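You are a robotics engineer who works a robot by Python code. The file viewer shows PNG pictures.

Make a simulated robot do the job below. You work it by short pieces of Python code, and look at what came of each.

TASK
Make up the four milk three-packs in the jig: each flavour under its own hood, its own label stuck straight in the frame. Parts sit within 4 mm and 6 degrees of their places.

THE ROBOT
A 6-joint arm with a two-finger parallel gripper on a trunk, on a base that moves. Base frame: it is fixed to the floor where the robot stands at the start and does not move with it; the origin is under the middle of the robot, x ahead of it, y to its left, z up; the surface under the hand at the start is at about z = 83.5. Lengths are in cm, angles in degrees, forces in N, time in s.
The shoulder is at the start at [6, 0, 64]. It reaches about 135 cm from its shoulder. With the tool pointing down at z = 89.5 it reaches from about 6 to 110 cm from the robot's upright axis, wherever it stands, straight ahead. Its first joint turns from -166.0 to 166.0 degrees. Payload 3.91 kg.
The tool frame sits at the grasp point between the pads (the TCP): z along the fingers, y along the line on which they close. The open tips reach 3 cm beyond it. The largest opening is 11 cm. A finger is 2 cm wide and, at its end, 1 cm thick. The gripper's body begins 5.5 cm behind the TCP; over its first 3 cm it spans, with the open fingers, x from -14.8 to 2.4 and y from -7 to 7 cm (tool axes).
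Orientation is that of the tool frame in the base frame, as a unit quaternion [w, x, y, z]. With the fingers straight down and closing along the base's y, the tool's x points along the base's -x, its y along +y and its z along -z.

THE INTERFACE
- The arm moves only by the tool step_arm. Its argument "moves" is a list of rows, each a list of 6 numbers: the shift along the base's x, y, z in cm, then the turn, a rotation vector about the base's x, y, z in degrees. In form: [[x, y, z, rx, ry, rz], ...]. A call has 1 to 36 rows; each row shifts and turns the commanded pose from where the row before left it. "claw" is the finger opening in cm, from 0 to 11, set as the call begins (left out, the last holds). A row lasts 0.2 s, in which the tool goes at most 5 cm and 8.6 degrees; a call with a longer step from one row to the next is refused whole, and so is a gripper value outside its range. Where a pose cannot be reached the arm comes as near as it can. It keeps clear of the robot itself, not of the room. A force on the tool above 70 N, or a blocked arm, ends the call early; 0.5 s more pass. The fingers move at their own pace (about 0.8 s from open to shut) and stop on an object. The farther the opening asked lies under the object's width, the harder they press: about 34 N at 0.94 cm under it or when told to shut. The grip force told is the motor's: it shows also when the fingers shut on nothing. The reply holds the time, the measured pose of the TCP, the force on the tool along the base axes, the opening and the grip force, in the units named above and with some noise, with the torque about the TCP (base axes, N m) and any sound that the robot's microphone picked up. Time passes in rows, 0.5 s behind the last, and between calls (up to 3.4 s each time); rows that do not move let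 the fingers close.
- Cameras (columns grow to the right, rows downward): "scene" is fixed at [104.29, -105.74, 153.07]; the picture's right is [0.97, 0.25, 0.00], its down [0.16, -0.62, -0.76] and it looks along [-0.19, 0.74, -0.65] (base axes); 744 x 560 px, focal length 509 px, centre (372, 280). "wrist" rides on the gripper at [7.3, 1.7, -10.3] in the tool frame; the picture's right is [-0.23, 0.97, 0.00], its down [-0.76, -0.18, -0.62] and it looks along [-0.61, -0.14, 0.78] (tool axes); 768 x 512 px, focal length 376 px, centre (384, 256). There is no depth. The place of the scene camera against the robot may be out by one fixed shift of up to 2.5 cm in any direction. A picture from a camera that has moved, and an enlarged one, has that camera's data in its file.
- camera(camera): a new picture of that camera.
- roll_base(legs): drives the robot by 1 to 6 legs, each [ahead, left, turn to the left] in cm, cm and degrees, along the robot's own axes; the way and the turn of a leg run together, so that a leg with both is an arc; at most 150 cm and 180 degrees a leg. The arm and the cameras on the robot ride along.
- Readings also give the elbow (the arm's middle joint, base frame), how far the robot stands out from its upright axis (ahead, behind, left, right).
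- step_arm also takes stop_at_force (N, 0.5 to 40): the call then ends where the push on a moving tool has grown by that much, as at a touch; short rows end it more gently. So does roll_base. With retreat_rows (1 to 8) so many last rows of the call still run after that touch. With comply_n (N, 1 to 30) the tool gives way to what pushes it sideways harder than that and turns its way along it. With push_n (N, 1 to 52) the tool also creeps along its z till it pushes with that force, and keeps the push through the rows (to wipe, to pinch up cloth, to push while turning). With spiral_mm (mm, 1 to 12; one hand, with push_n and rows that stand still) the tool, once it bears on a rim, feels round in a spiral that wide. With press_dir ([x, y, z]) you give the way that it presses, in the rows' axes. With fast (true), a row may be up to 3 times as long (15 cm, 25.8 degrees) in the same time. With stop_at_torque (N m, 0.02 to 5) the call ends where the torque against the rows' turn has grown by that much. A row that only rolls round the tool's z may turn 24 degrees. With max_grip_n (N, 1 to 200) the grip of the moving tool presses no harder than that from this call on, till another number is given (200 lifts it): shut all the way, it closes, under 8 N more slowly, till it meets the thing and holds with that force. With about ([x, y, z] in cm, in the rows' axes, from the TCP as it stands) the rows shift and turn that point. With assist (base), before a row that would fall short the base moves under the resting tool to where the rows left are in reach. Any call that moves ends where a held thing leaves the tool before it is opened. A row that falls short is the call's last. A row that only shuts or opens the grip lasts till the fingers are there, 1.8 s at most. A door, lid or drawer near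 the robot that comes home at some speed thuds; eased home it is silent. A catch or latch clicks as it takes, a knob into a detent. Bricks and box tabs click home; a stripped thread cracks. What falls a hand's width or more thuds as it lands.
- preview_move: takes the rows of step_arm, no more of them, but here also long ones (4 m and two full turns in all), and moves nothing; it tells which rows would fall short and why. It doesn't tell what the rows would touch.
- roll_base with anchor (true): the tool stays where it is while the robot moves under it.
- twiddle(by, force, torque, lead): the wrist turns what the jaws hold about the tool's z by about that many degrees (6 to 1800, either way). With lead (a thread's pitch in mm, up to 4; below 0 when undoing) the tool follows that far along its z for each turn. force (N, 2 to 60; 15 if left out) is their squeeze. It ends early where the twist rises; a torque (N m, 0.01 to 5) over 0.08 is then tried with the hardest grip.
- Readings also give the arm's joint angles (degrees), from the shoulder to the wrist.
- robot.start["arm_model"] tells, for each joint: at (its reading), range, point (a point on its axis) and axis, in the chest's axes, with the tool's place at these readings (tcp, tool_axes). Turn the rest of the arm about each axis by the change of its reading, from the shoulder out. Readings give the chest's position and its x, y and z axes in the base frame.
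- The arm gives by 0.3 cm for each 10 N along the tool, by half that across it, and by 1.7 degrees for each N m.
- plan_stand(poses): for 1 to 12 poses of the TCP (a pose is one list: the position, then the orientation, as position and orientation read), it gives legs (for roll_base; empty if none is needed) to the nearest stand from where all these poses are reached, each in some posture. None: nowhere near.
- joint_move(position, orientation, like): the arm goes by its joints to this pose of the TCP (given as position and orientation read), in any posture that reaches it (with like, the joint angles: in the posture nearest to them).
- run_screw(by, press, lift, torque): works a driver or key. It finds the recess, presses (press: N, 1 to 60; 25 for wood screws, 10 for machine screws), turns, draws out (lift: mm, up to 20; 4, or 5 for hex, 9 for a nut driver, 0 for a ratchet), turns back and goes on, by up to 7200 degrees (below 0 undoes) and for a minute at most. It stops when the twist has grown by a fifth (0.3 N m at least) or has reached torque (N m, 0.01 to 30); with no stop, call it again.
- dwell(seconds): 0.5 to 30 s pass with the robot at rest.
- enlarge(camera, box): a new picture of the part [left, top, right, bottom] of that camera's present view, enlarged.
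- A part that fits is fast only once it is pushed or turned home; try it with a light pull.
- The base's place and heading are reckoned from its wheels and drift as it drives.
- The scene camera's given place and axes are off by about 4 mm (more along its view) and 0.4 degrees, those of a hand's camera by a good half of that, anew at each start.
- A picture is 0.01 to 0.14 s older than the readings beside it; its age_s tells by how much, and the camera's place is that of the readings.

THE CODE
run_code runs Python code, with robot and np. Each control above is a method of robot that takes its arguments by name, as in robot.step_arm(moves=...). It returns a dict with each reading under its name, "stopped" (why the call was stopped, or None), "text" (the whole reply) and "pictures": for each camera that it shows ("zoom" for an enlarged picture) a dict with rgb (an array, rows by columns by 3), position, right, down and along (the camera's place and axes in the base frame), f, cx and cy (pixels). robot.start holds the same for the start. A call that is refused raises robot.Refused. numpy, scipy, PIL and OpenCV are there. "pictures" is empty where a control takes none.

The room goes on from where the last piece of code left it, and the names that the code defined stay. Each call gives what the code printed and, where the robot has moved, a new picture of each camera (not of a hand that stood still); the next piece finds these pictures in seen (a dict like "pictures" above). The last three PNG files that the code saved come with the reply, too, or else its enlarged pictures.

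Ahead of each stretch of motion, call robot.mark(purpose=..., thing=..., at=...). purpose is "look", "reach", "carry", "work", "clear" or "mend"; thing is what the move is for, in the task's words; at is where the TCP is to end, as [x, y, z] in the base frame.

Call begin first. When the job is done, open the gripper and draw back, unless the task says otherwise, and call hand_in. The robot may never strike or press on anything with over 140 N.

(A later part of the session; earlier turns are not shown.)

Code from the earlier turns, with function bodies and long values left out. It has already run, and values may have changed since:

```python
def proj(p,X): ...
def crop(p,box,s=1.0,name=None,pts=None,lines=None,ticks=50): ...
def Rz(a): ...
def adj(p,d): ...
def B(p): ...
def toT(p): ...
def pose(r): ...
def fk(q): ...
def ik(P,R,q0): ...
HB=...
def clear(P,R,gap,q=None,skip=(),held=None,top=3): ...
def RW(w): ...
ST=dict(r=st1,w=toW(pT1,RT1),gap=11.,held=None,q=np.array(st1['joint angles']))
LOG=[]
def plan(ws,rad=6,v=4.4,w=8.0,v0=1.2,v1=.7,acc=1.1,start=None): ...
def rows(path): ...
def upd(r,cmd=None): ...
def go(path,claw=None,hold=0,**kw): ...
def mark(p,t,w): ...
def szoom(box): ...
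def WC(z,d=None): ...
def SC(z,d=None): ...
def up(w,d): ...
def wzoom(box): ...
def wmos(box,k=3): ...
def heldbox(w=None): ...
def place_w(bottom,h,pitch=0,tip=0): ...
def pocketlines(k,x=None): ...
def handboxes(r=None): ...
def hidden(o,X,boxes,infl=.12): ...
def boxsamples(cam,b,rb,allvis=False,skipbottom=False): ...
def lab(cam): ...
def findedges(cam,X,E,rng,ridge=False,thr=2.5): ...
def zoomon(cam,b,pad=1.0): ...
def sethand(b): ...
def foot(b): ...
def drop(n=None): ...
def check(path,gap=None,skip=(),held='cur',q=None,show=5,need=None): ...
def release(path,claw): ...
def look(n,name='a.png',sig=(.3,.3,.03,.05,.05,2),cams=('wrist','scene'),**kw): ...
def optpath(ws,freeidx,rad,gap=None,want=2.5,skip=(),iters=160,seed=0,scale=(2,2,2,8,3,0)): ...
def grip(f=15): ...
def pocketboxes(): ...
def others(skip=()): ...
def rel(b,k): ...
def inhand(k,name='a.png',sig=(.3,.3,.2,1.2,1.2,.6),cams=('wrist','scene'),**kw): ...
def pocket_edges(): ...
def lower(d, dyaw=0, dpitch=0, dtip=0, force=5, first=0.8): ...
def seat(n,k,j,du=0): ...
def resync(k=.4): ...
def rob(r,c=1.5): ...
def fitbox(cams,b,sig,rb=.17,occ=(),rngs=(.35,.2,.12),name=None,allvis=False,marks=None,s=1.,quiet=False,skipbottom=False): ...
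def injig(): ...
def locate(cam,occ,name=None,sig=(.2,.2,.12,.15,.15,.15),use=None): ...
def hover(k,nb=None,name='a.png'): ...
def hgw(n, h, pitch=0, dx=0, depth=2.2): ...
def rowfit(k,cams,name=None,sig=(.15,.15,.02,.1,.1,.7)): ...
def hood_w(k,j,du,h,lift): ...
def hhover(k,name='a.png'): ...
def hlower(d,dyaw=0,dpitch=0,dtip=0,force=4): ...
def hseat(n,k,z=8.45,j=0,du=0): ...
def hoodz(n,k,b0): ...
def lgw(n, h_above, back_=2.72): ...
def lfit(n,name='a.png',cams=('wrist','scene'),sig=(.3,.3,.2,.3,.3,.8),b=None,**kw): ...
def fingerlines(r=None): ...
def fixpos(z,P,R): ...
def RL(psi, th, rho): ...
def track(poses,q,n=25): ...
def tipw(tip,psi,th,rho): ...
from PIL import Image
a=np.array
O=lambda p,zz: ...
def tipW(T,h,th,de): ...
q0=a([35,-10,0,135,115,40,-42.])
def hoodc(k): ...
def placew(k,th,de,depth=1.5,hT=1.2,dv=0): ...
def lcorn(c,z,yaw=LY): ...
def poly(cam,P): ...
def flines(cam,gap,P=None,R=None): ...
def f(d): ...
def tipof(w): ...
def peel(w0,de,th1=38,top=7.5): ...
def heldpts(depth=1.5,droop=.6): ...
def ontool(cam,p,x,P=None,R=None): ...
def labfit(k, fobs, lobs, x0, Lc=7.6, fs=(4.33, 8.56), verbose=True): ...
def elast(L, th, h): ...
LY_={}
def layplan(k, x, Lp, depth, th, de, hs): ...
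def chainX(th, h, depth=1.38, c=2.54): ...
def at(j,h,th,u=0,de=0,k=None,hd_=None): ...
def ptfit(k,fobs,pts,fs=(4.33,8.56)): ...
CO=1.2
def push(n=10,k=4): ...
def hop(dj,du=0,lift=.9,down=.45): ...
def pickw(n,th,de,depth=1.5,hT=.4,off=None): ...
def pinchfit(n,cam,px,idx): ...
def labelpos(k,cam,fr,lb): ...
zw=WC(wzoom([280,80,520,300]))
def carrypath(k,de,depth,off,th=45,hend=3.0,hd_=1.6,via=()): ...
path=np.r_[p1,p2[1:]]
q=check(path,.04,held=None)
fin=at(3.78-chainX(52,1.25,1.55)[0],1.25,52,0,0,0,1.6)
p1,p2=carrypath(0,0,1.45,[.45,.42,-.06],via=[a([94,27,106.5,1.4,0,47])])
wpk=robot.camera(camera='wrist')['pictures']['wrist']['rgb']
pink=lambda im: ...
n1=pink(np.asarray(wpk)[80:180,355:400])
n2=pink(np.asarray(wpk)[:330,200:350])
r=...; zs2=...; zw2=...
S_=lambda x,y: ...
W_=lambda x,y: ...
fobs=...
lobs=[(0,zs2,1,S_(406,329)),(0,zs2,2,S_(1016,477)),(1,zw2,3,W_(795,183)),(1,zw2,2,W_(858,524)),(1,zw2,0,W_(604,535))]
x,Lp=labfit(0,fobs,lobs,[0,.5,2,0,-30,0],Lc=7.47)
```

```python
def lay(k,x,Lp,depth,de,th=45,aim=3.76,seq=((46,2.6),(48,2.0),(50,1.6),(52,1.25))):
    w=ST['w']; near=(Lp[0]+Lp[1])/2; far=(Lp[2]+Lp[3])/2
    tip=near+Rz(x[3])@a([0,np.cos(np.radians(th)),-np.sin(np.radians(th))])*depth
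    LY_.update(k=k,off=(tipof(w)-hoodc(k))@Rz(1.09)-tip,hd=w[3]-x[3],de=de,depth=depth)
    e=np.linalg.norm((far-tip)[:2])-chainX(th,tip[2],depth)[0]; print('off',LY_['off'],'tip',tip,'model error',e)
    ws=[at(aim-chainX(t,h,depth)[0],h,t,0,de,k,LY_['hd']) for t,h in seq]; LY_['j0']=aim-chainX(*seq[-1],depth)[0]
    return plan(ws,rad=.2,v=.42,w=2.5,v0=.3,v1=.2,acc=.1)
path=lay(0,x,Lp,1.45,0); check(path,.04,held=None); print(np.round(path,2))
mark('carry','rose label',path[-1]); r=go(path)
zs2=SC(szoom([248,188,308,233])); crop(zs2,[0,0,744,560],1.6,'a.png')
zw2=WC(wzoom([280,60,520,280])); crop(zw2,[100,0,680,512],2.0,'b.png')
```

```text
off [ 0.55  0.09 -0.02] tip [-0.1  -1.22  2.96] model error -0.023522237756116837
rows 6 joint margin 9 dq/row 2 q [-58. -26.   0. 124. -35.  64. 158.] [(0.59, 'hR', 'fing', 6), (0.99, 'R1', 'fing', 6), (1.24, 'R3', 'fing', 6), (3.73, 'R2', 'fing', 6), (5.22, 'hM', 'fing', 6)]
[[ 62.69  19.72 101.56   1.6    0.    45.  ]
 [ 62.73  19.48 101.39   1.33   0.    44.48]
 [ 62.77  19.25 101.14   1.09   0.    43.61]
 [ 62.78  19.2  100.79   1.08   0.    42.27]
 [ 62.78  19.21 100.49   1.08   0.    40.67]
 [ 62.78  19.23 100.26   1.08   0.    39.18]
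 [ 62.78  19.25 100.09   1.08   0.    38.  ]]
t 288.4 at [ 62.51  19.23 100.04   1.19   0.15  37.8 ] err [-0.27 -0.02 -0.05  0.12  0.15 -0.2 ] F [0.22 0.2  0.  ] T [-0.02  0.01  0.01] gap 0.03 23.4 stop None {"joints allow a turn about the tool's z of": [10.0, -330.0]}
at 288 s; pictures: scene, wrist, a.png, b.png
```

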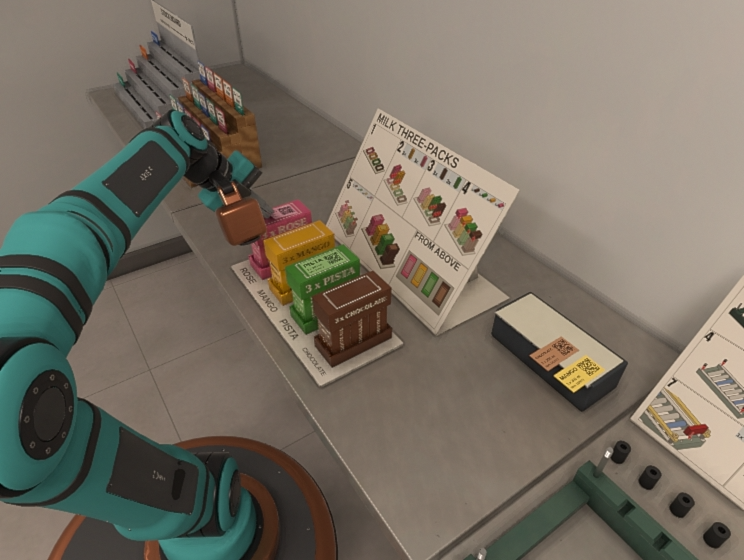

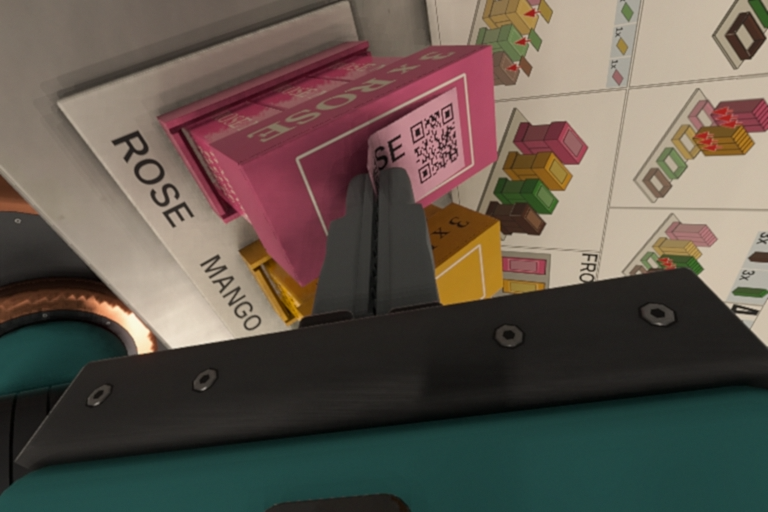

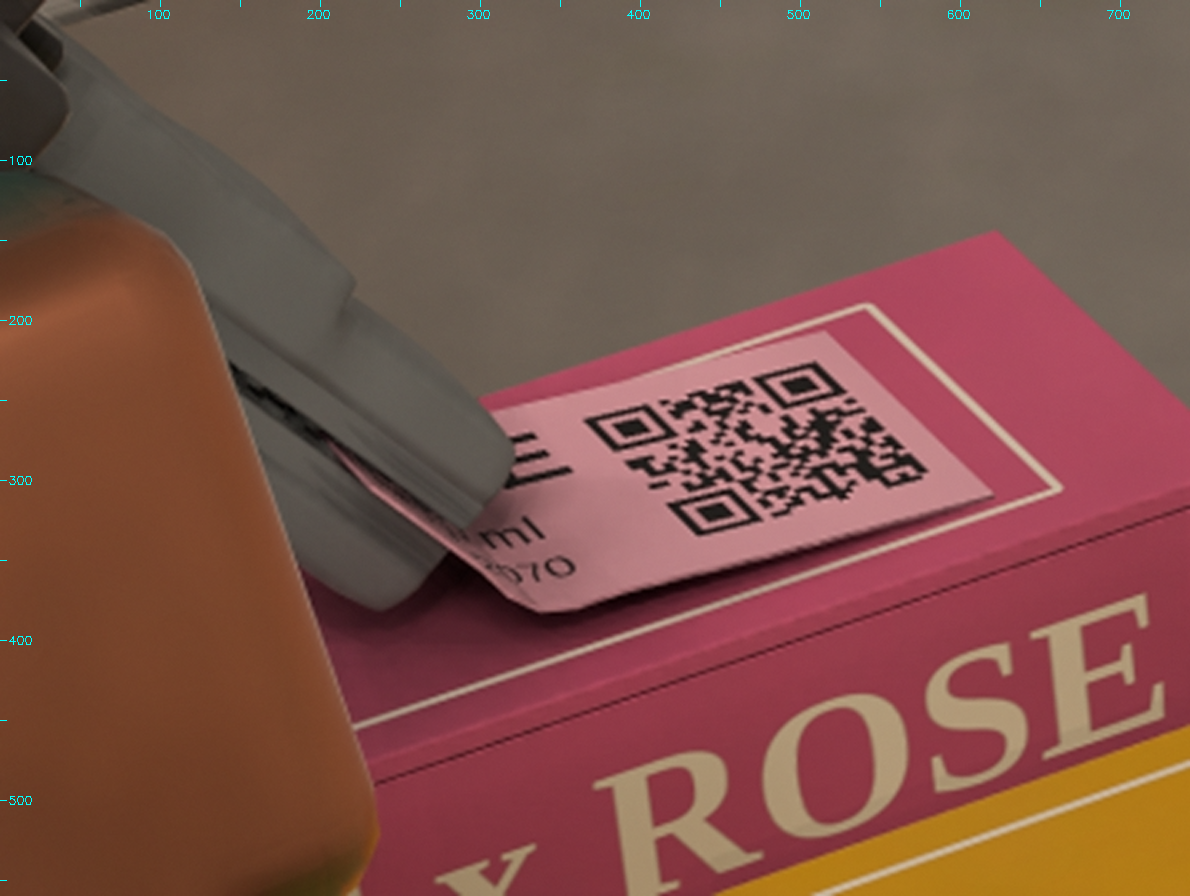

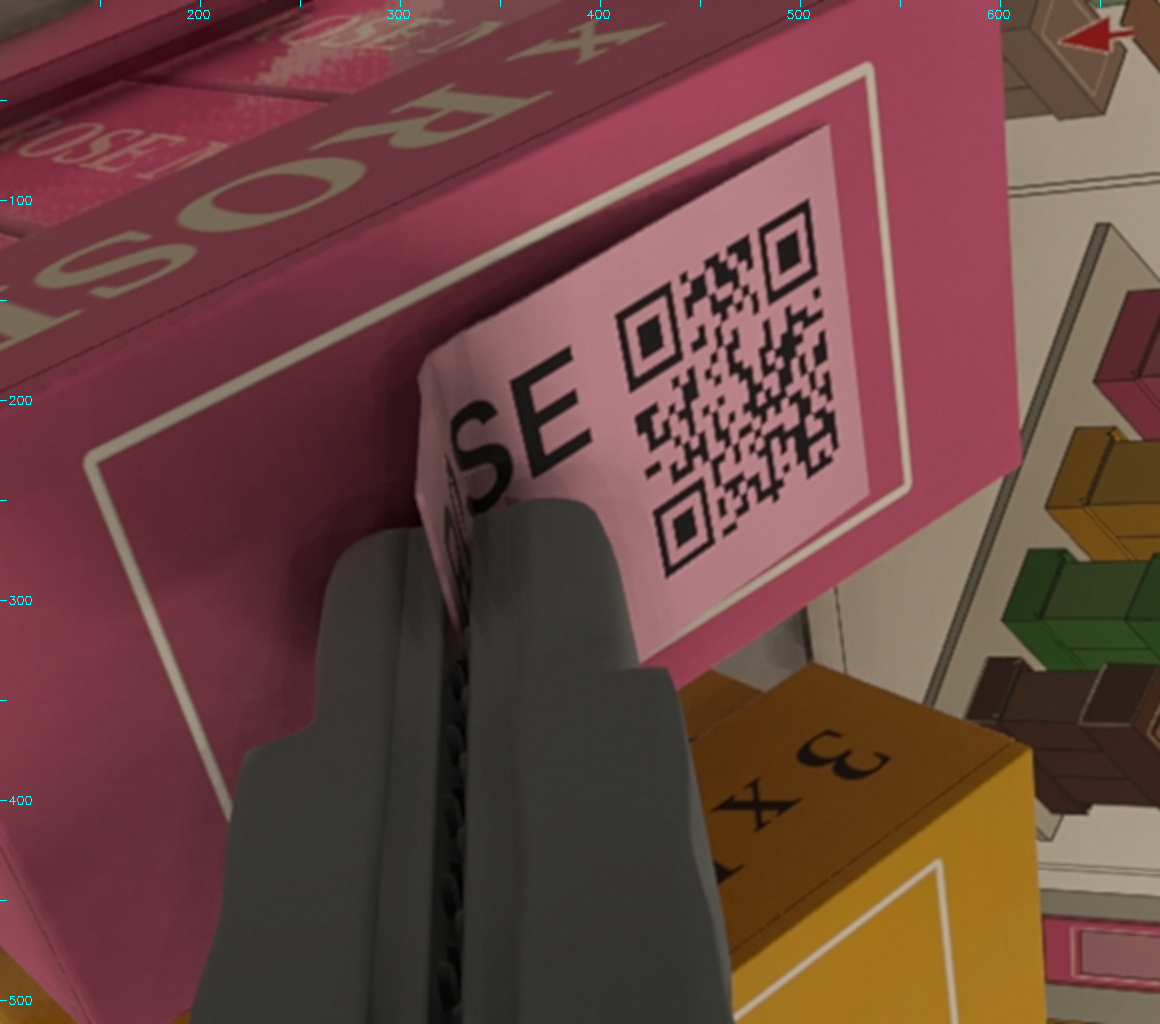

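```python
fobs=[(0,zs2,2,S_(1060,487)),(0,zs2,3,S_(868,306)),(1,zw2,0,W_(89,460)),(1,zw2,3,W_(869,66)),(1,zw2,2,W_(908,486))]
x=ptfit(0,fobs,[[(0,zs2,S_(825,330)),(1,zw2,W_(828,125))],[(0,zs2,S_(994,494)),(1,zw2,W_(869,493))],[(0,zs2,S_(545,611))],[(1,zw2,W_(424,362))]])
```

```text
scene shift [-0.03  0.09 -0.   -0.   -0.2  -0.12] wrist shift [ 0.17  0.03  0.05 -0.   -0.08  0.  ] rms 0.23
[[-1.86  3.63  0.06]
 [ 1.94  3.64  0.04]
 [ 1.37 -1.15  0.04]
 [-1.64 -1.24  0.04]]
at 288 s; pictures: none, as the robot has not moved
```

```python
def AT(j,h,th,u=0,de=None): return at(j,h,th,u,LY_['de'] if de is None else de,LY_['k'],LY_['hd'])
def letgo(name):
    j0=LY_['j0']
    path=plan([AT(j0-1.0,1.3,56),AT(j0-2.3,1.4,58),AT(j0-2.6,2.2,58)],rad=.4,v=.7,w=3,v0=.3,v1=.4,acc=.15); check(path,.7,held=None)
    mark('clear',name,path[-1]); ST['held']=None
    return release(path,.7)
r=letgo('rose label')
zs2=SC(szoom([248,188,308,233])); crop(zs2,[0,0,744,560],1.6,'a.png')
zw2=WC(wzoom([300,30,560,250])); crop(zw2,[50,0,720,512],1.8,'b.png')
```

```text
Traceback (most recent call last):
  File "code142", line 4, in letgo
    path=plan([AT(j0-1.0,1.3,56),AT(j0-2.3,1.4,58),AT(j0-2.6,2.2,58)],rad=.4,v=.7,w=3,v0=.3,v1=.4,acc=.15); check(path,.7,held=None)
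                                                                                                            ~~~~~^^^^^^^^^^^^^^^^^^^
  File "code36", line 6, in check
    q2,ok=ik(w[:3],RW(w),q); dqm=max(dqm,np.abs(q2-q).max()*2); q=q2; jm=min(jm,jmargin(q) if ok else -99)
          ~~^^^^^^^^^^^^^^^
  File "code19", line 16, in ik
    p,r,pts,axs=fk(q); e=np.r_[P-p,30*Rot.from_matrix(R@r.T).as_rotvec()]
                ~~^^^
  File "code19", line 10, in fk
    Ri=rod(AXn[i],np.radians(q[i]-AT[i])); t=t+R@(AP[i]-Ri@AP[i]); R=R@Ri
                                  ~~^^^
TypeError: 'function' object is not subscriptable
at 288 s; pictures: none, as the robot has not moved
```

```python
LAT=AT
am=robot.start['arm_model']
AT=np.array(am['at'],float)
e=fk(ST['q'])[0]-pose(ST['r'])[0]; print('fk error',e); assert np.linalg.norm(e)<.8
def letgo(name):
    j0=LY_['j0']
    path=plan([LAT(j0-1.0,1.3,56),LAT(j0-2.3,1.4,58),LAT(j0-2.6,2.2,58)],rad=.4,v=.7,w=3,v0=.3,v1=.4,acc=.15); check(path,.7,held=None)
    mark('clear',name,path[-1]); ST['held']=None
    return release(path,.7)
r=letgo('rose label')
zs2=SC(szoom([248,188,308,233])); crop(zs2,[0,0,744,560],1.6,'a.png')
zw2=WC(wzoom([300,30,560,250])); crop(zw2,[50,0,720,512],1.8,'b.png')
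```

```text
fk error [ 0.07 -0.07  0.08]
rows 6 joint margin 15 dq/row 2 q [-59. -27.   0. 122. -29.  69. 155.] [(0.41, 'hR', 'fing', 1), (0.81, 'R1', 'fing', 1), (1.37, 'R3', 'fing', 1), (3.78, 'R2', 'fing', 1), (5.2, 'hM', 'fing', 1)]
t 290.7 at [ 62.61  16.89 100.99   1.18   0.31  31.82] err [-0.21 -0.02 -0.23  0.11  0.31 -0.18] F [-0.07  0.07 -0.8 ] T [-0.01 -0.02  0.01] gap 0.68 0.0 stop None {"joints allow a turn about the tool's z of": [10.0, -320.0]}
at 291 s; pictures: scene, wrist, a.png, b.png
```

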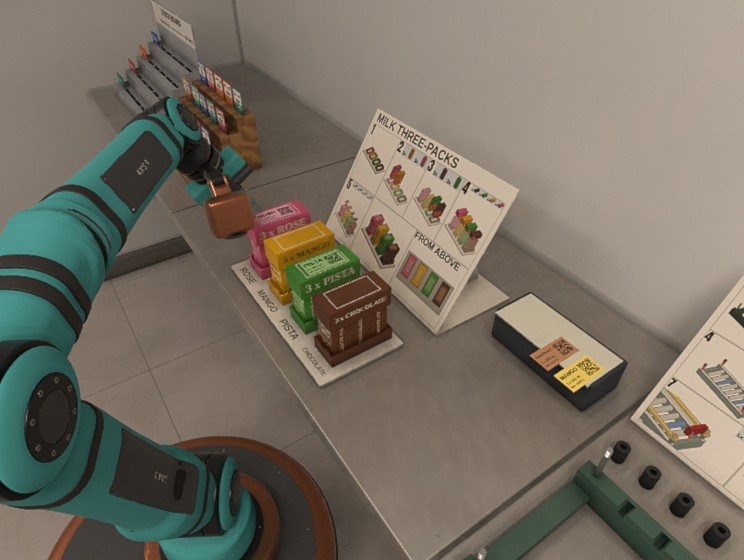

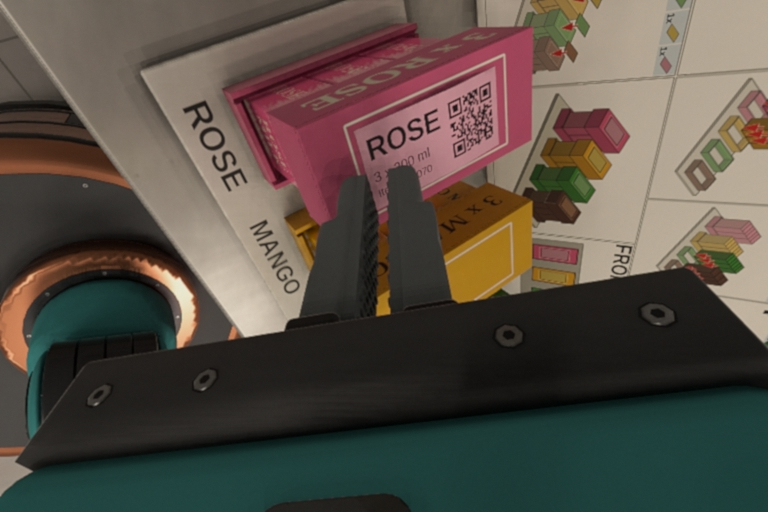

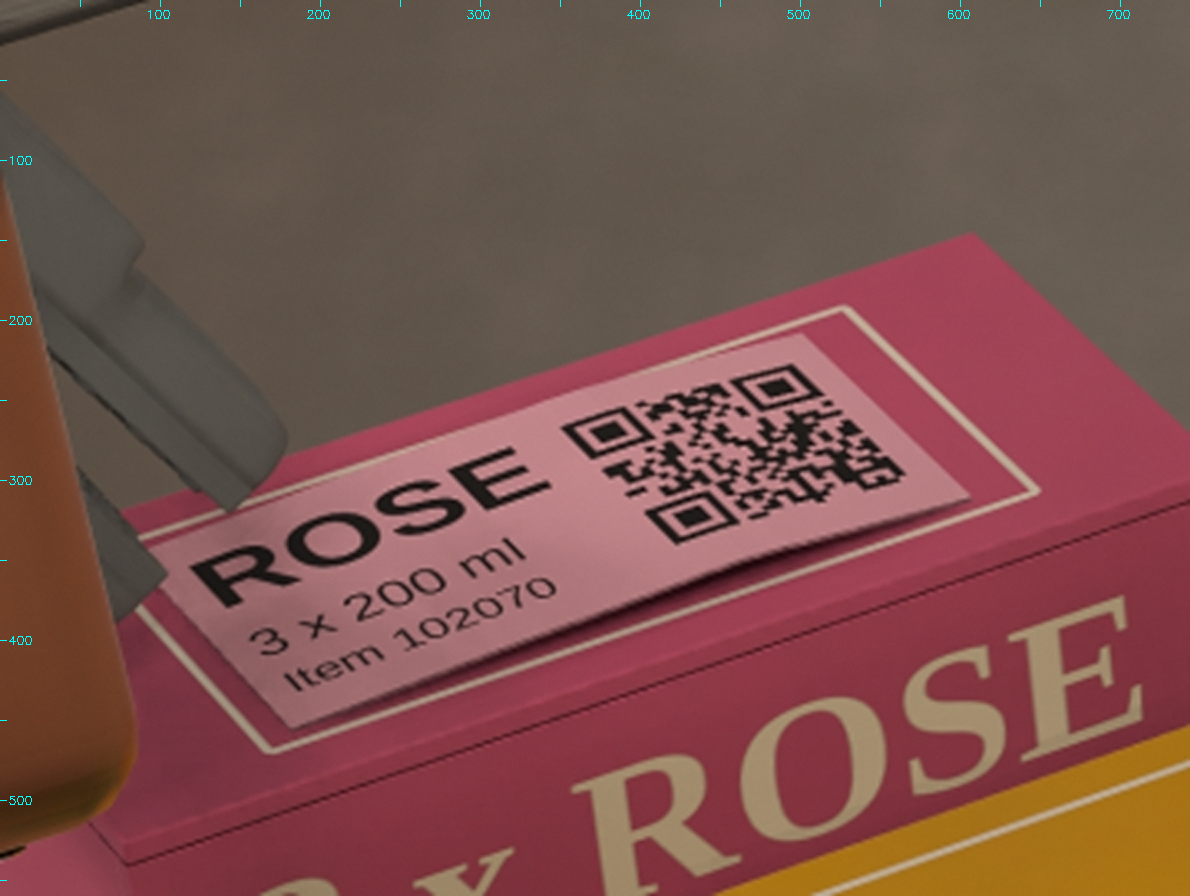

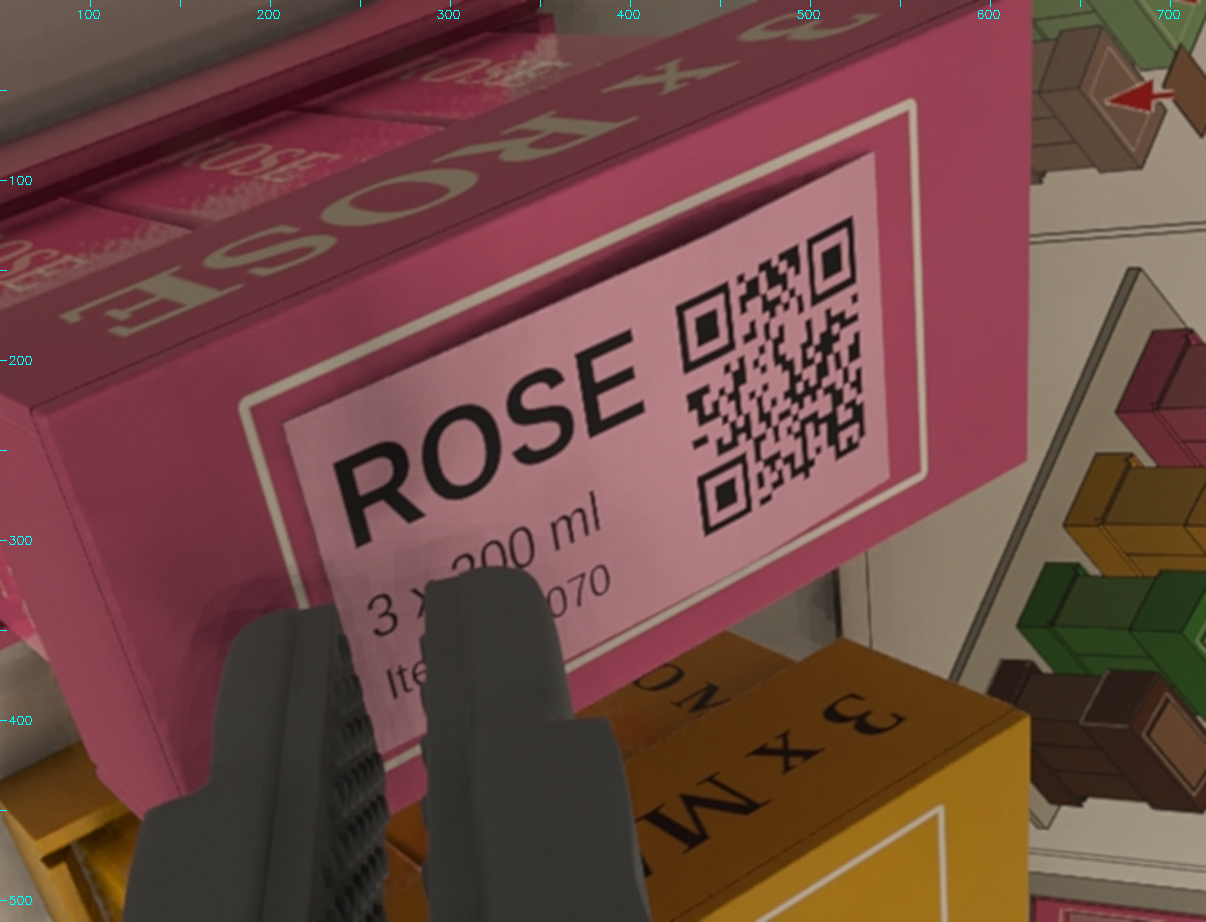

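```python
def push(n=10,k=4,fw=0):
    w=ST['w'].copy(); d=Rz(1.09)@[0,fw,0]
    r=robot.step_arm(moves=[[float(x) for x in np.r_[B(d/k),0,0,0]]]*k,push_n=n,press_dir=[0,0,-1]); upd(r)
    if not r['stopped']: w[:3]+=d; w[2]=ST['m'][2]-.02*r['ft_force'][2]+.05; ST['w']=w
    return r
def hop(dj,du=0,lift=1.0,down=.45):
    w=ST['w']; d=np.r_[Rz(1.09)@[du,dj,0],0,0,0]
    return a([w,up(w,lift*.75),up(w,lift)+d*.5,up(w,lift*.85)+d*.97,up(w,lift-down)+d])
def dabs(name,jc,fw=(0,0,0),u=0):
    tg=LAT(jc+2.55+CO,1.3,58,u,0)
    path=plan([LAT(jc+2.55+CO-.8,2.3,58,u,0),tg],rad=1.2,v=2.2,w=5,v0=.8,v1=.4,acc=.5); check(path,.7,held=None)
    mark('work',name,tg); r=go(path); assert not r['stopped']; r=push(fw=fw[0])
    for f_ in fw[1:]:
        assert not r['stopped']
        p=hop(-2.55-f_); mark('work',name,p[-1]); r=go(p); assert not r['stopped']; r=push(fw=f_)
    return r
r=dabs('rose label',-.3,(.08,.08,.08),u=.03)
zs2=SC(szoom([248,188,308,233])); crop(zs2,[0,0,744,560],1.6,'a.png')
zw2=WC(wzoom([240,60,540,310])); crop(zw2,[50,0,720,512],1.8,'b.png')
```

```text
rows 7 joint margin 18 dq/row 3 q [-49. -22.   0. 120. -26.  62. 146.] [(0.55, 'hR', 'fing', 7), (0.95, 'R2', 'fing', 7), (1.09, 'R3', 'fing', 7), (1.86, 'R1', 'fing', 1), (5.18, 'hM', 'fing', 7)]
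t 292.6 at [ 62.56  24.9  100.03   1.18   0.31  31.82] err [-0.14 -0.02 -0.29  0.11  0.31 -0.18] F [-0.35  0.09 -0.4 ] T [0.02 0.02 0.  ] gap 0.68 0.0 stop None {"joints allow a turn about the tool's z of": [20.0, -310.0]}
t 293.6 at [62.51 24.93 99.79  1.14  0.14 31.89] err None F [ 0.28 -1.36  7.9 ] T [-0.02  0.02  0.03] gap 0.61 0.1 stop None {"joints allow a turn about the tool's z of": [20.0, -310.0]}
t 294.8 at [ 62.53  22.48 100.17   1.01   0.22  31.94] err [-0.22  0.11 -0.06 -0.07  0.22 -0.06] F [-0.79 -0.17  1.1 ] T [ 0.03 -0.02  0.  ] gap 0.66 0.2 stop None {"joints allow a turn about the tool's z of": [20.0, -320.0]}
t 295.8 at [62.42 22.44 99.85  0.86  0.09 32.14] err None F [-0.53 -0.61 11.3 ] T [0.04 0.01 0.02] gap 0.6 0.0 stop None {"joints allow a turn about the tool's z of": [20.0, -320.0]}
t 297.0 at [ 62.48  19.9  100.13   1.16   0.22  32.03] err [-0.31  0.08 -0.09  0.08  0.22  0.03] F [-0.25  0.72 -0.1 ] T [-0.01 -0.02 -0.01] gap 0.68 0.1 stop None {"joints allow a turn about the tool's z of": [20.0, -320.0]}
t 298.1 at [62.45 19.83 99.86  0.96  0.05 32.01] err None F [-0.43 -1.46 11.1 ] T [ 0.04 -0.    0.09] gap 0.61 0.1 stop None {"joints allow a turn about the tool's z of": [20.0, -320.0]}
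at 298 s; pictures: scene, wrist, a.png, b.png
```

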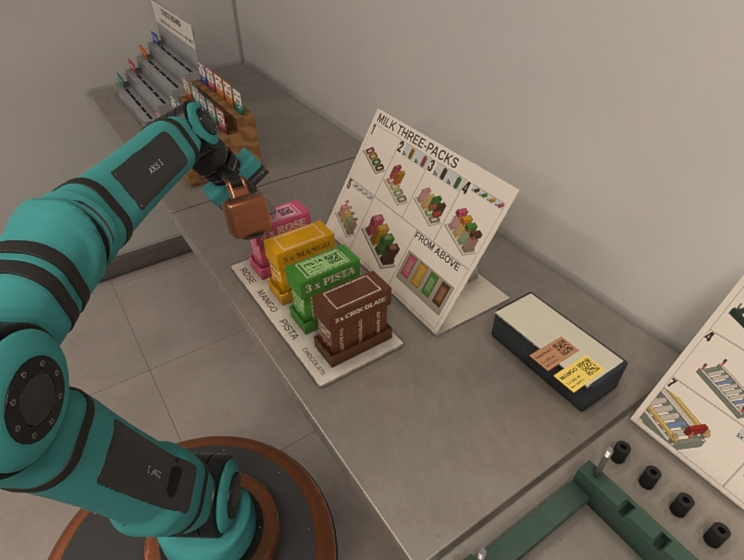

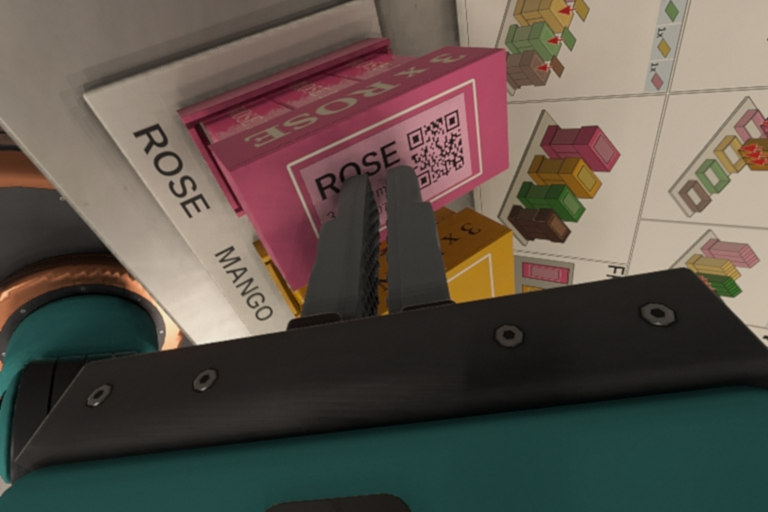

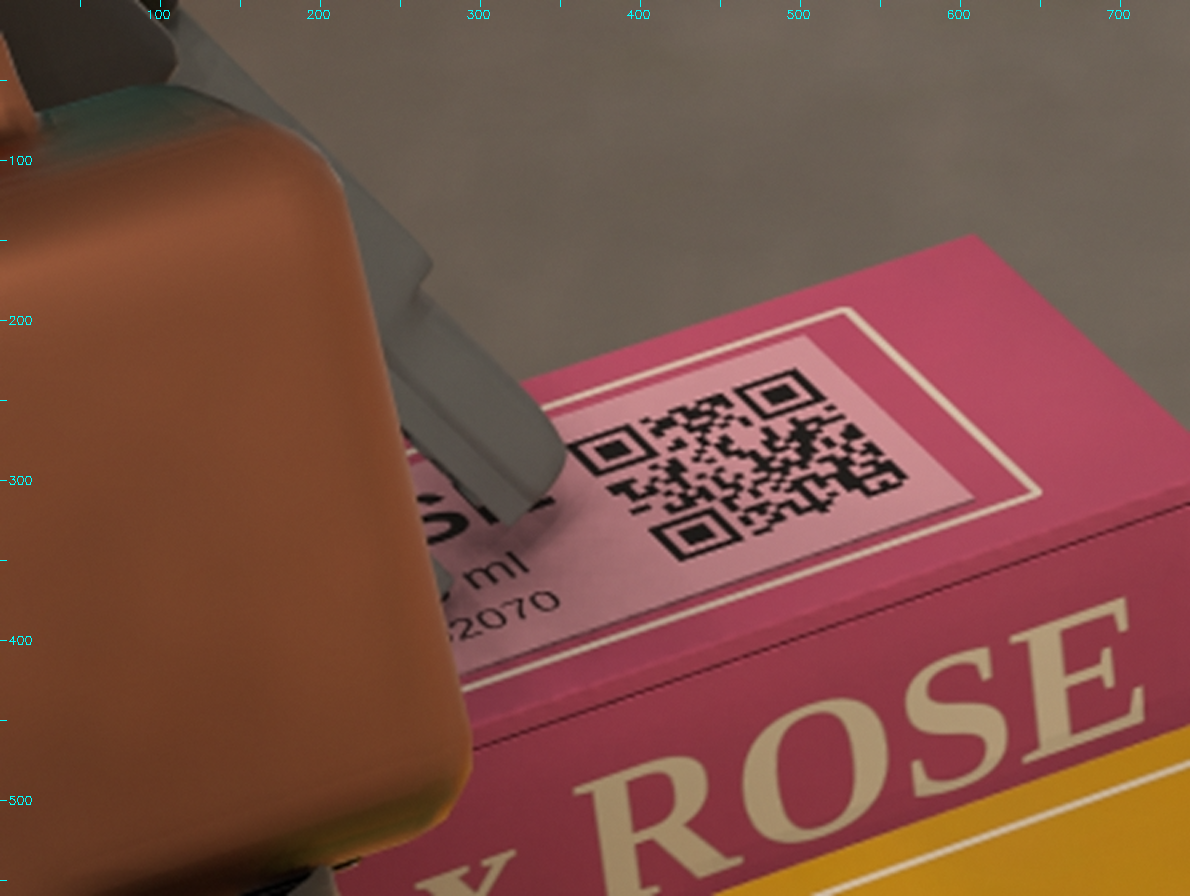

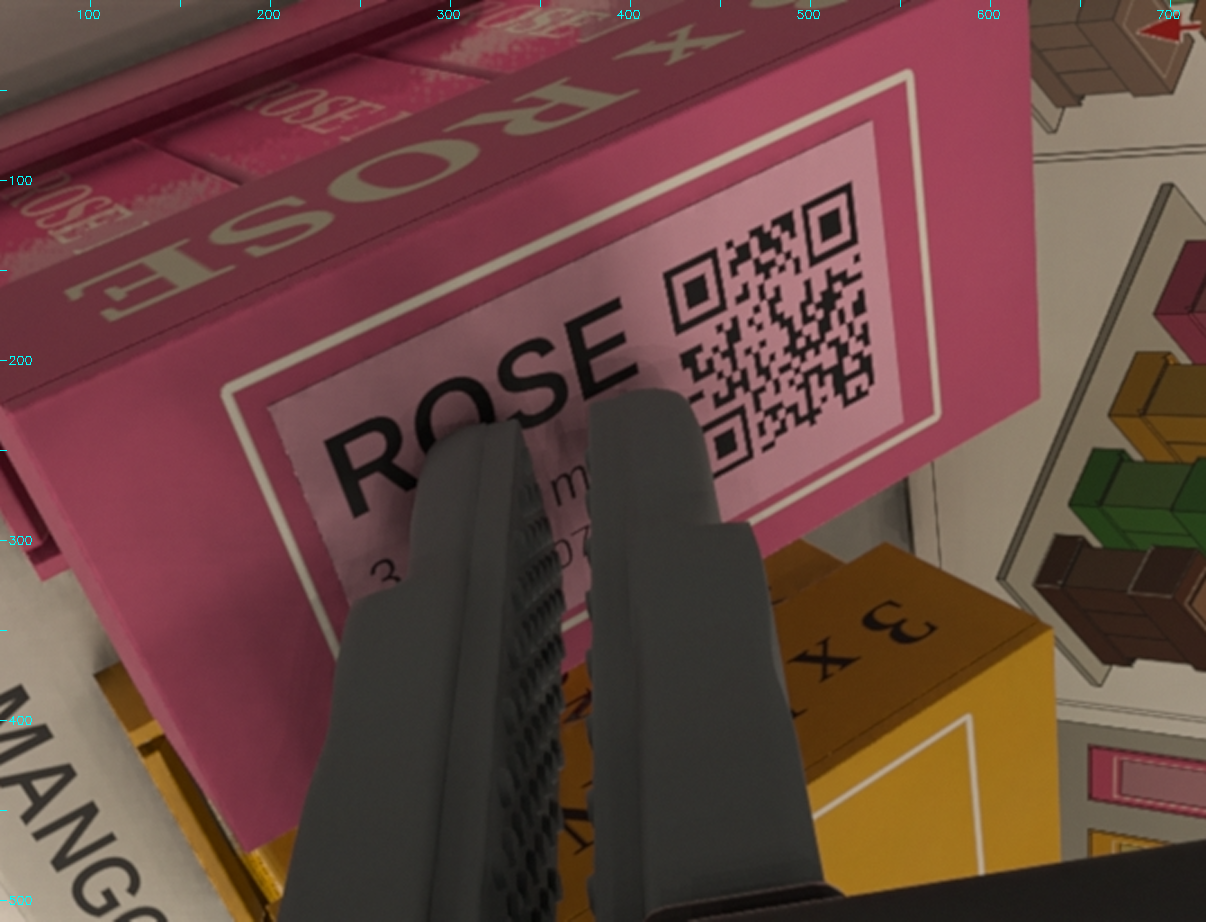

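```python
def boxl(cam,P,R,lo,hi):
    c=a([[x,y,z_] for x in (lo[0],hi[0]) for y in (lo[1],hi[1]) for z_ in (lo[2],hi[2])]); p=proj(cam,P+c@R.T)
    return [(p[i],p[j]) for i in range(8) for j in range(i) if bin(i^j).count('1')==1]
P,R=pose(ST['r'])
zs=SC(szoom([180,130,310,250])); crop(zs,[0,0,744,560],1.4,'a.png',lines=boxl(zs,P,R,[-15,-5.5,-14.5],[-8.5,2.5,-5.3]))
cp=HB['copper']; print(cp[cp[:,0]<-8.6].min(0),cp[cp[:,0]<-8.6].max(0),cp[cp[:,0]>-8.4].min(0),cp[cp[:,0]>-8.4].max(0))
# the earlier pinch pose, from the log
for r_ in LOG[::-1]:
    if abs(r_['time']-277.8)<.15:
        sc=SC(toT(r_['pictures']['scene'])); P2,R2=pose(r_)
        crop(sc,[440,300,660,480],5,'b.png',lines=boxl(sc,P2,R2,[-15,-5.5,-14.5],[-8.5,2.5,-5.3])); break
for n,des in (('lC',(10,14,18)),('lM',(20,24,28))):
  for th in (20,25):
    for de in des:
        w=pickw(n,th,de,hT=1.1*np.sin(np.radians(th))); q,ok=ik(w[:3],RW(w),q0)
        print(n,th,de,ok,np.round(q),clear(w[:3],RW(w),2.8,q,(),None,3))
```

```text
[-15.   -5.5 -14.5] [-9.   2.5 -5.3] [ -8.   -3.  -14.5] [ -4.    1.5 -11.7]
Traceback (most recent call last):
  File "code146", line 10, in <module>
    sc=SC(toT(r_['pictures']['scene'])); P2,R2=pose(r_)
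              ~~~~~~~~~~~~~~^^^^^^^^^
KeyError: 'scene'
at 298 s; pictures: a.png
```

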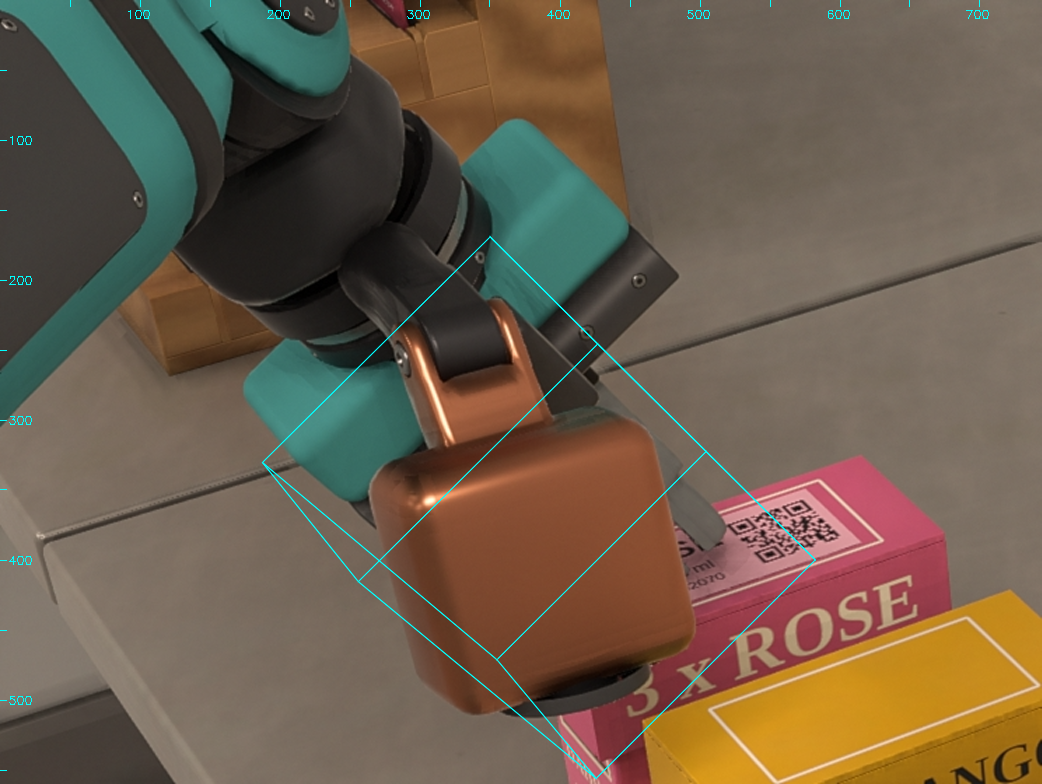

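```python
for n,des in (('lC',(10,14,18)),('lM',(20,24,28))):
  for th in (20,25):
    for de in des:
        w=pickw(n,th,de,hT=1.1*np.sin(np.radians(th))); q,ok=ik(w[:3],RW(w),q0)
        print(n,th,de,ok,np.round(q),clear(w[:3],RW(w),2.8,q,(),None,3))
def reachpath(n,th,de,depth=1.5,du=0):
    wp=pickw(n,th,de,depth=depth,hT=1.1*np.sin(np.radians(th))+.02); wp[0]+=du; w0=ST['w']
    pre=wp+[0,-3.0,.6,0,0,0]
    p1=plan([up(w0,3.2),a([95,27,104,1.4,de*.5,42]),np.r_[wp[0]-3,35.3,97.5,1.3,de,60],pre],rad=4,v=4.2,w=6,v1=1.1)
    p2=plan([wp],v=1.1,v0=1.1,v1=.3,acc=.3,start=p1[-1]); return np.r_[p1,p2[1:]]
path=reachpath('lC',20,12); q=check(path,2.8,show=8,held=None); print(np.round(path[::2],1))
```

```text
lC 20 10 True [ 33. -14.   0. 134. 112.  24. -36.] [(0.96, 'disp', 'fing'), (1.64, 'nframe', 'copper'), (2.77, 'npin1', 'copper')]
lC 20 14 True [ 30. -14.   0. 135. 122.  19. -45.] [(0.9, 'disp', 'fing'), (2.44, 'nframe', 'copper'), (3.77, 'npin1', 'copper')]
lC 20 18 True [ 28. -15.   0. 135. 139.  15. -60.] [(0.83, 'disp', 'fing'), (3.3, 'nframe', 'copper'), (4.35, 'table', 'rail')]
lC 25 10 True [ 32. -14.   0. 132.  95.  20. -20.] [(1.08, 'disp', 'fing'), (2.53, 'nframe', 'copper'), (2.77, 'npin1', 'copper')]
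lC 25 14 True [ 30. -15.   0. 133. 103.  15. -26.] [(1.02, 'disp', 'fing'), (3.27, 'nframe', 'copper'), (3.78, 'npin1', 'copper')]
lC 25 18 True [ 28. -15.   0. 133. 118.  10. -40.] [(0.96, 'disp', 'fing'), (4.09, 'nframe', 'copper'), (4.91, 'npin1', 'copper')]
lM 20 20 True [ 33. -12.   0. 133. 133.  17. -56.] [(0.84, 'disp', 'fing'), (1.57, 'nframe', 'copper'), (2.43, 'npin1', 'copper')]
lM 20 24 True [ 31. -12.   0. 134. 153.  15. -75.] [(0.77, 'disp', 'fing'), (1.91, 'nframe', 'copper'), (3.41, 'npin1', 'copper')]
lM 20 28 True [ 29. -12.   0. 134. 178.  14. -98.] [(0.72, 'disp', 'fing'), (2.28, 'nframe', 'copper'), (4.02, 'table', 'rail')]
lM 25 20 True [ 32. -12.   0. 131. 115.  12. -40.] [(0.96, 'disp', 'fing'), (2.47, 'npin1', 'copper'), (2.83, 'nframe', 'copper')]
lM 25 24 True [ 30. -13.   0. 132. 142.   8. -65.] [(0.9, 'disp', 'fing'), (3.22, 'nframe', 'copper'), (3.44, 'npin1', 'copper')]
lM 25 28 True [  28.  -13.    0.  132.  186.    8. -108.] [(0.84, 'disp', 'fing'), (3.65, 'nframe', 'copper'), (4.47, 'npin1', 'copper')]
rows 23 joint margin 11 dq/row 23 q [ 31. -14.   0. 135. 117.  21. -40.] [(0.19, 'hR', 'fing', 1), (0.59, 'R1', 'fing', 1), (0.93, 'disp', 'fing', 23), (1.35, 'R3', 'fing', 1), (2.05, 'nframe', 'copper', 23), (2.75, 'hM', 'fing', 3), (3.07, 'hP', 'fing', 6), (3.16, 'M1', 'fing', 3)]
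[[ 62.8  19.9  99.7   1.1   0.   32. ]
 [ 64.7  20.3 102.8   1.1   0.4  32.6]
 [ 72.3  22.  103.2   1.2   1.8  34.9]
 [ 80.1  23.7 103.5   1.3   3.2  37.4]
 [ 88.   25.5 103.8   1.3   4.7  39.8]
 [ 95.8  27.5 103.5   1.4   6.4  43.2]
 [102.8  30.7 101.1   1.4   8.7  50.1]
 [109.7  34.   98.5   1.3  11.1  57.2]
 [113.9  37.2  95.    1.3  12.   64.9]
 [115.4  39.1  92.5   1.3  12.   70. ]
 [115.4  40.7  92.2   1.3  12.   70. ]
 [115.4  41.8  92.    1.3  12.   70. ]]
at 298 s; pictures: none, as the robot has not moved
```

```python
def reach(path,name):
    mark('reach',name,path[-1]); R_=rows(path)
    r=robot.step_arm(moves=R_[:2]); assert not r['stopped']
    r=robot.step_arm(moves=R_[2:],claw=2.8,max_grip_n=200)
    ST['gap']=2.8; upd(r,None if (r['stopped'] or 'cut short' in r) else path[-1]); return r
r=reach(path,'chocolate label'); print(ST['q'])
zs=SC(szoom([244,190,314,243])); crop(zs,[0,0,744,560],1.6,'a.png')
zw=WC(wzoom([280,80,520,300])); crop(zw,[0,0,768,512],1.6,'b.png')
```

```text
t 303.8 at [115.08  42.1   91.76   1.09  11.82  69.88] err [-0.29 -0.   -0.14 -0.21 -0.18 -0.12] F [ 0.54 -0.59  0.2 ] T [-0.02  0.01  0.  ] gap 2.78 0.1 stop None {"joints allow a turn about the tool's z of": [210.0, -130.0]}
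[ 31.1 -14.4   0.  135.  117.3  20.9 -40.1]
at 304 s; pictures: scene, wrist, a.png, b.png
```

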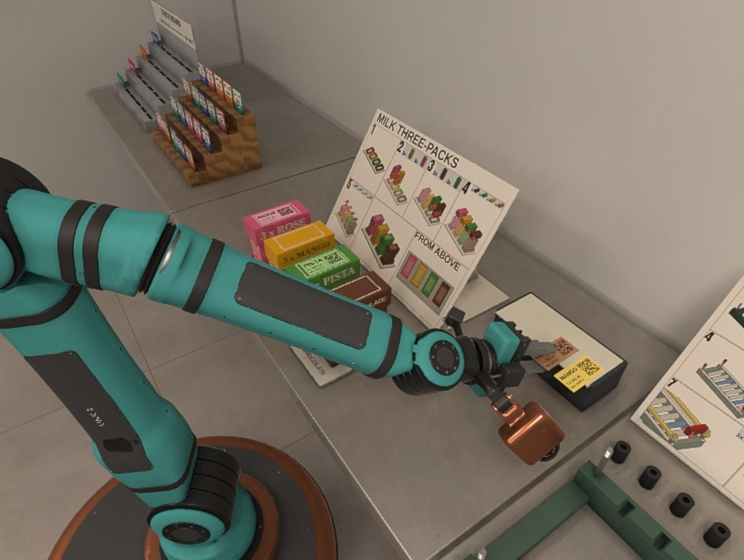

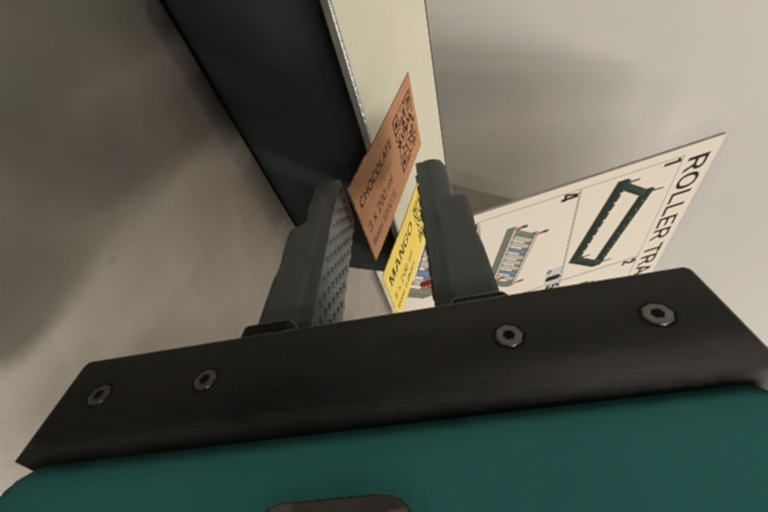

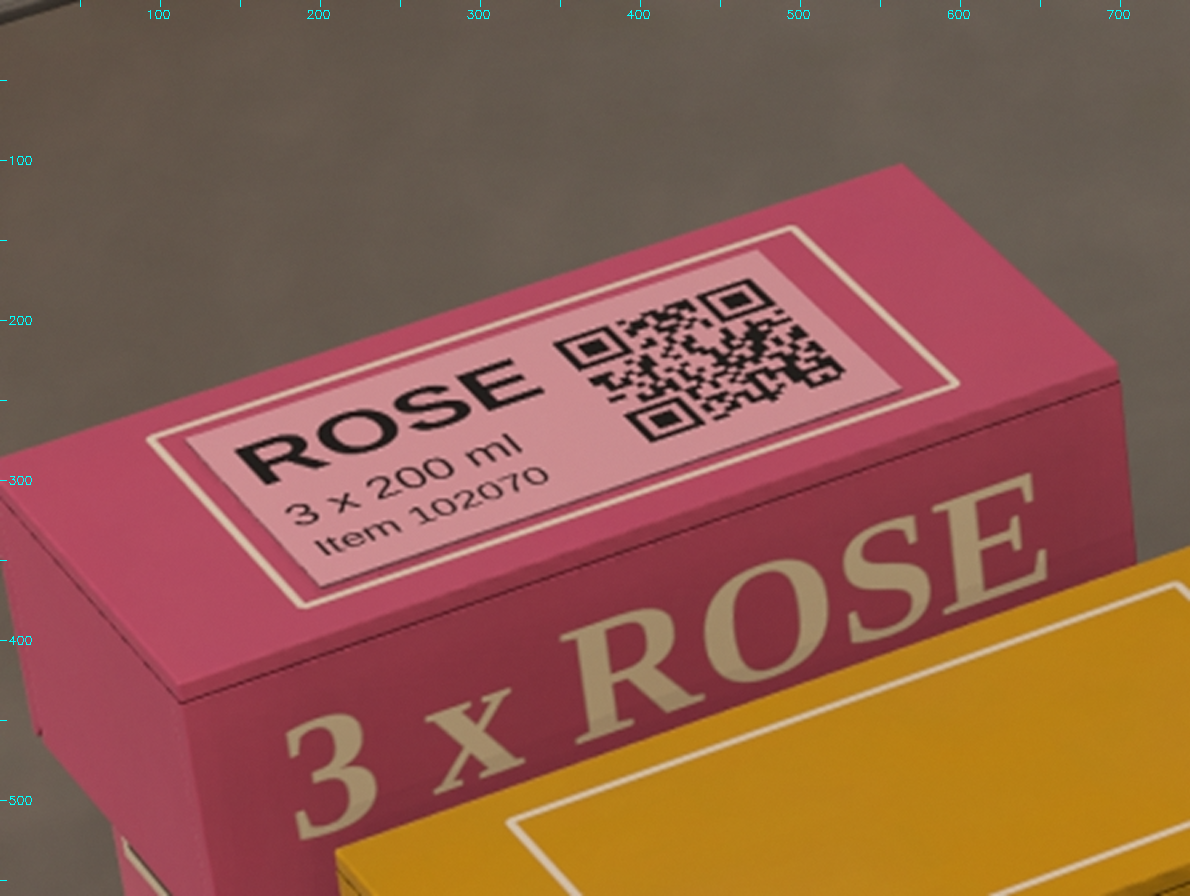

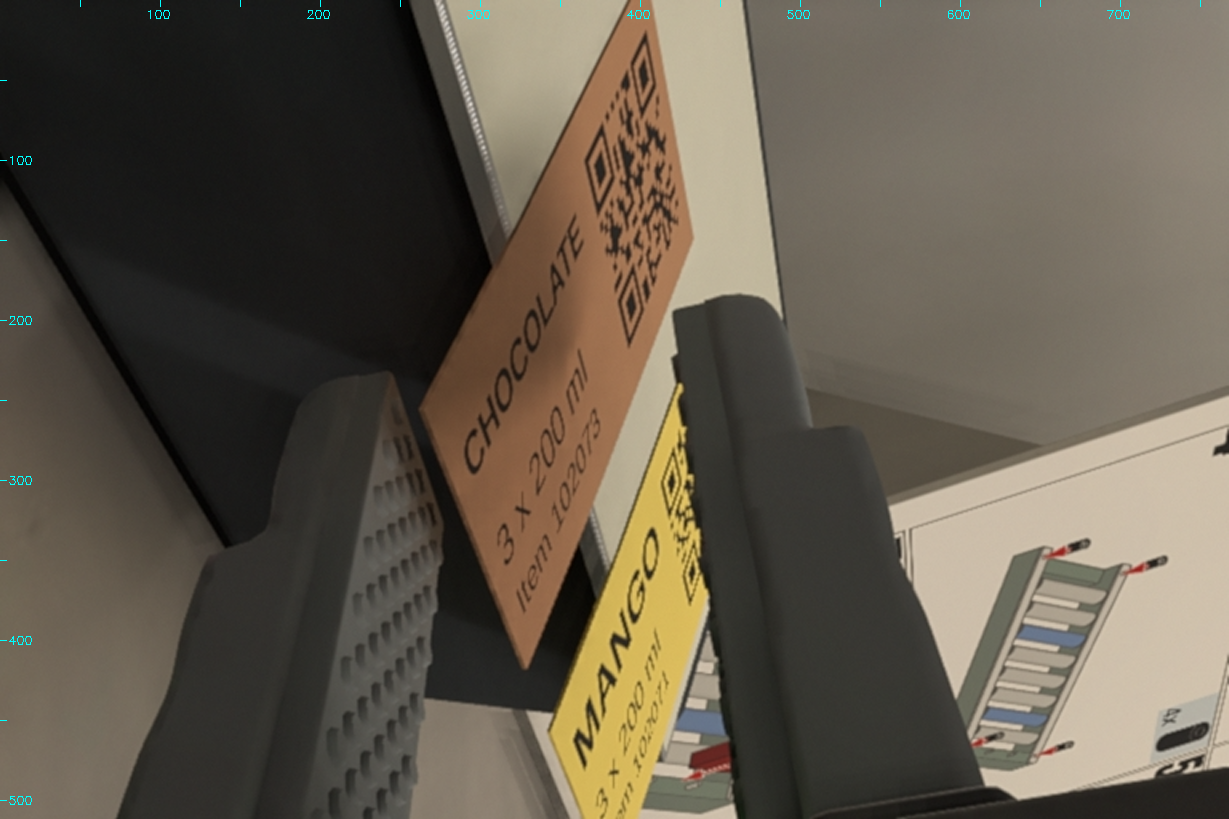

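```python
labelpos(0,adj(zs,[-.06,.05,0,0,0,0]),a([[149,438],[303,606],[957,383],[793,228]])/1.6,a([[184,439],[322,586],[903,389],[757,250]])/1.6)
T=pinchfit('lC',zw,a([[420,408],[526,669],[693,237]])/1.6,[0,1,2])
def inlabel(T):
    nl,nr=T[0],T[1]; ex=(nr-nl)/np.linalg.norm(nr-nl); ey=(T[2]-T[1])/np.linalg.norm(T[2]-T[1]); d=a([0,0,3])-(nl+nr)/2
    print('tip from the near edge centre: across',d@ex,'along',d@ey,'above',d@np.cross(ex,ey))
inlabel(T)
```

```text
label in frame: centre [-0.01 -0.13] yaw 0.09 len 7.61 wid 3.84
frame centre in pocket axes [-0.18  0.03 12.29]
[ 0.08  0.05  0.19  0.09 -0.06 -0.08] [ 0.3  0.1 -0.1  0.1 -0.3 -0.3  0.3 -0.2 -0.3]
[[ 1.46 -0.8   0.96]
 [-2.27 -0.79  1.75]
 [-0.79  1.84  8.74]
 [ 2.94  1.83  7.96]] tip [115.64  44.87  90.75]
tip from the near edge centre: across -0.0539904125873993 along 1.8658771535872671 above 0.1630733641214521
at 304 s; pictures: none, as the robot has not moved
```

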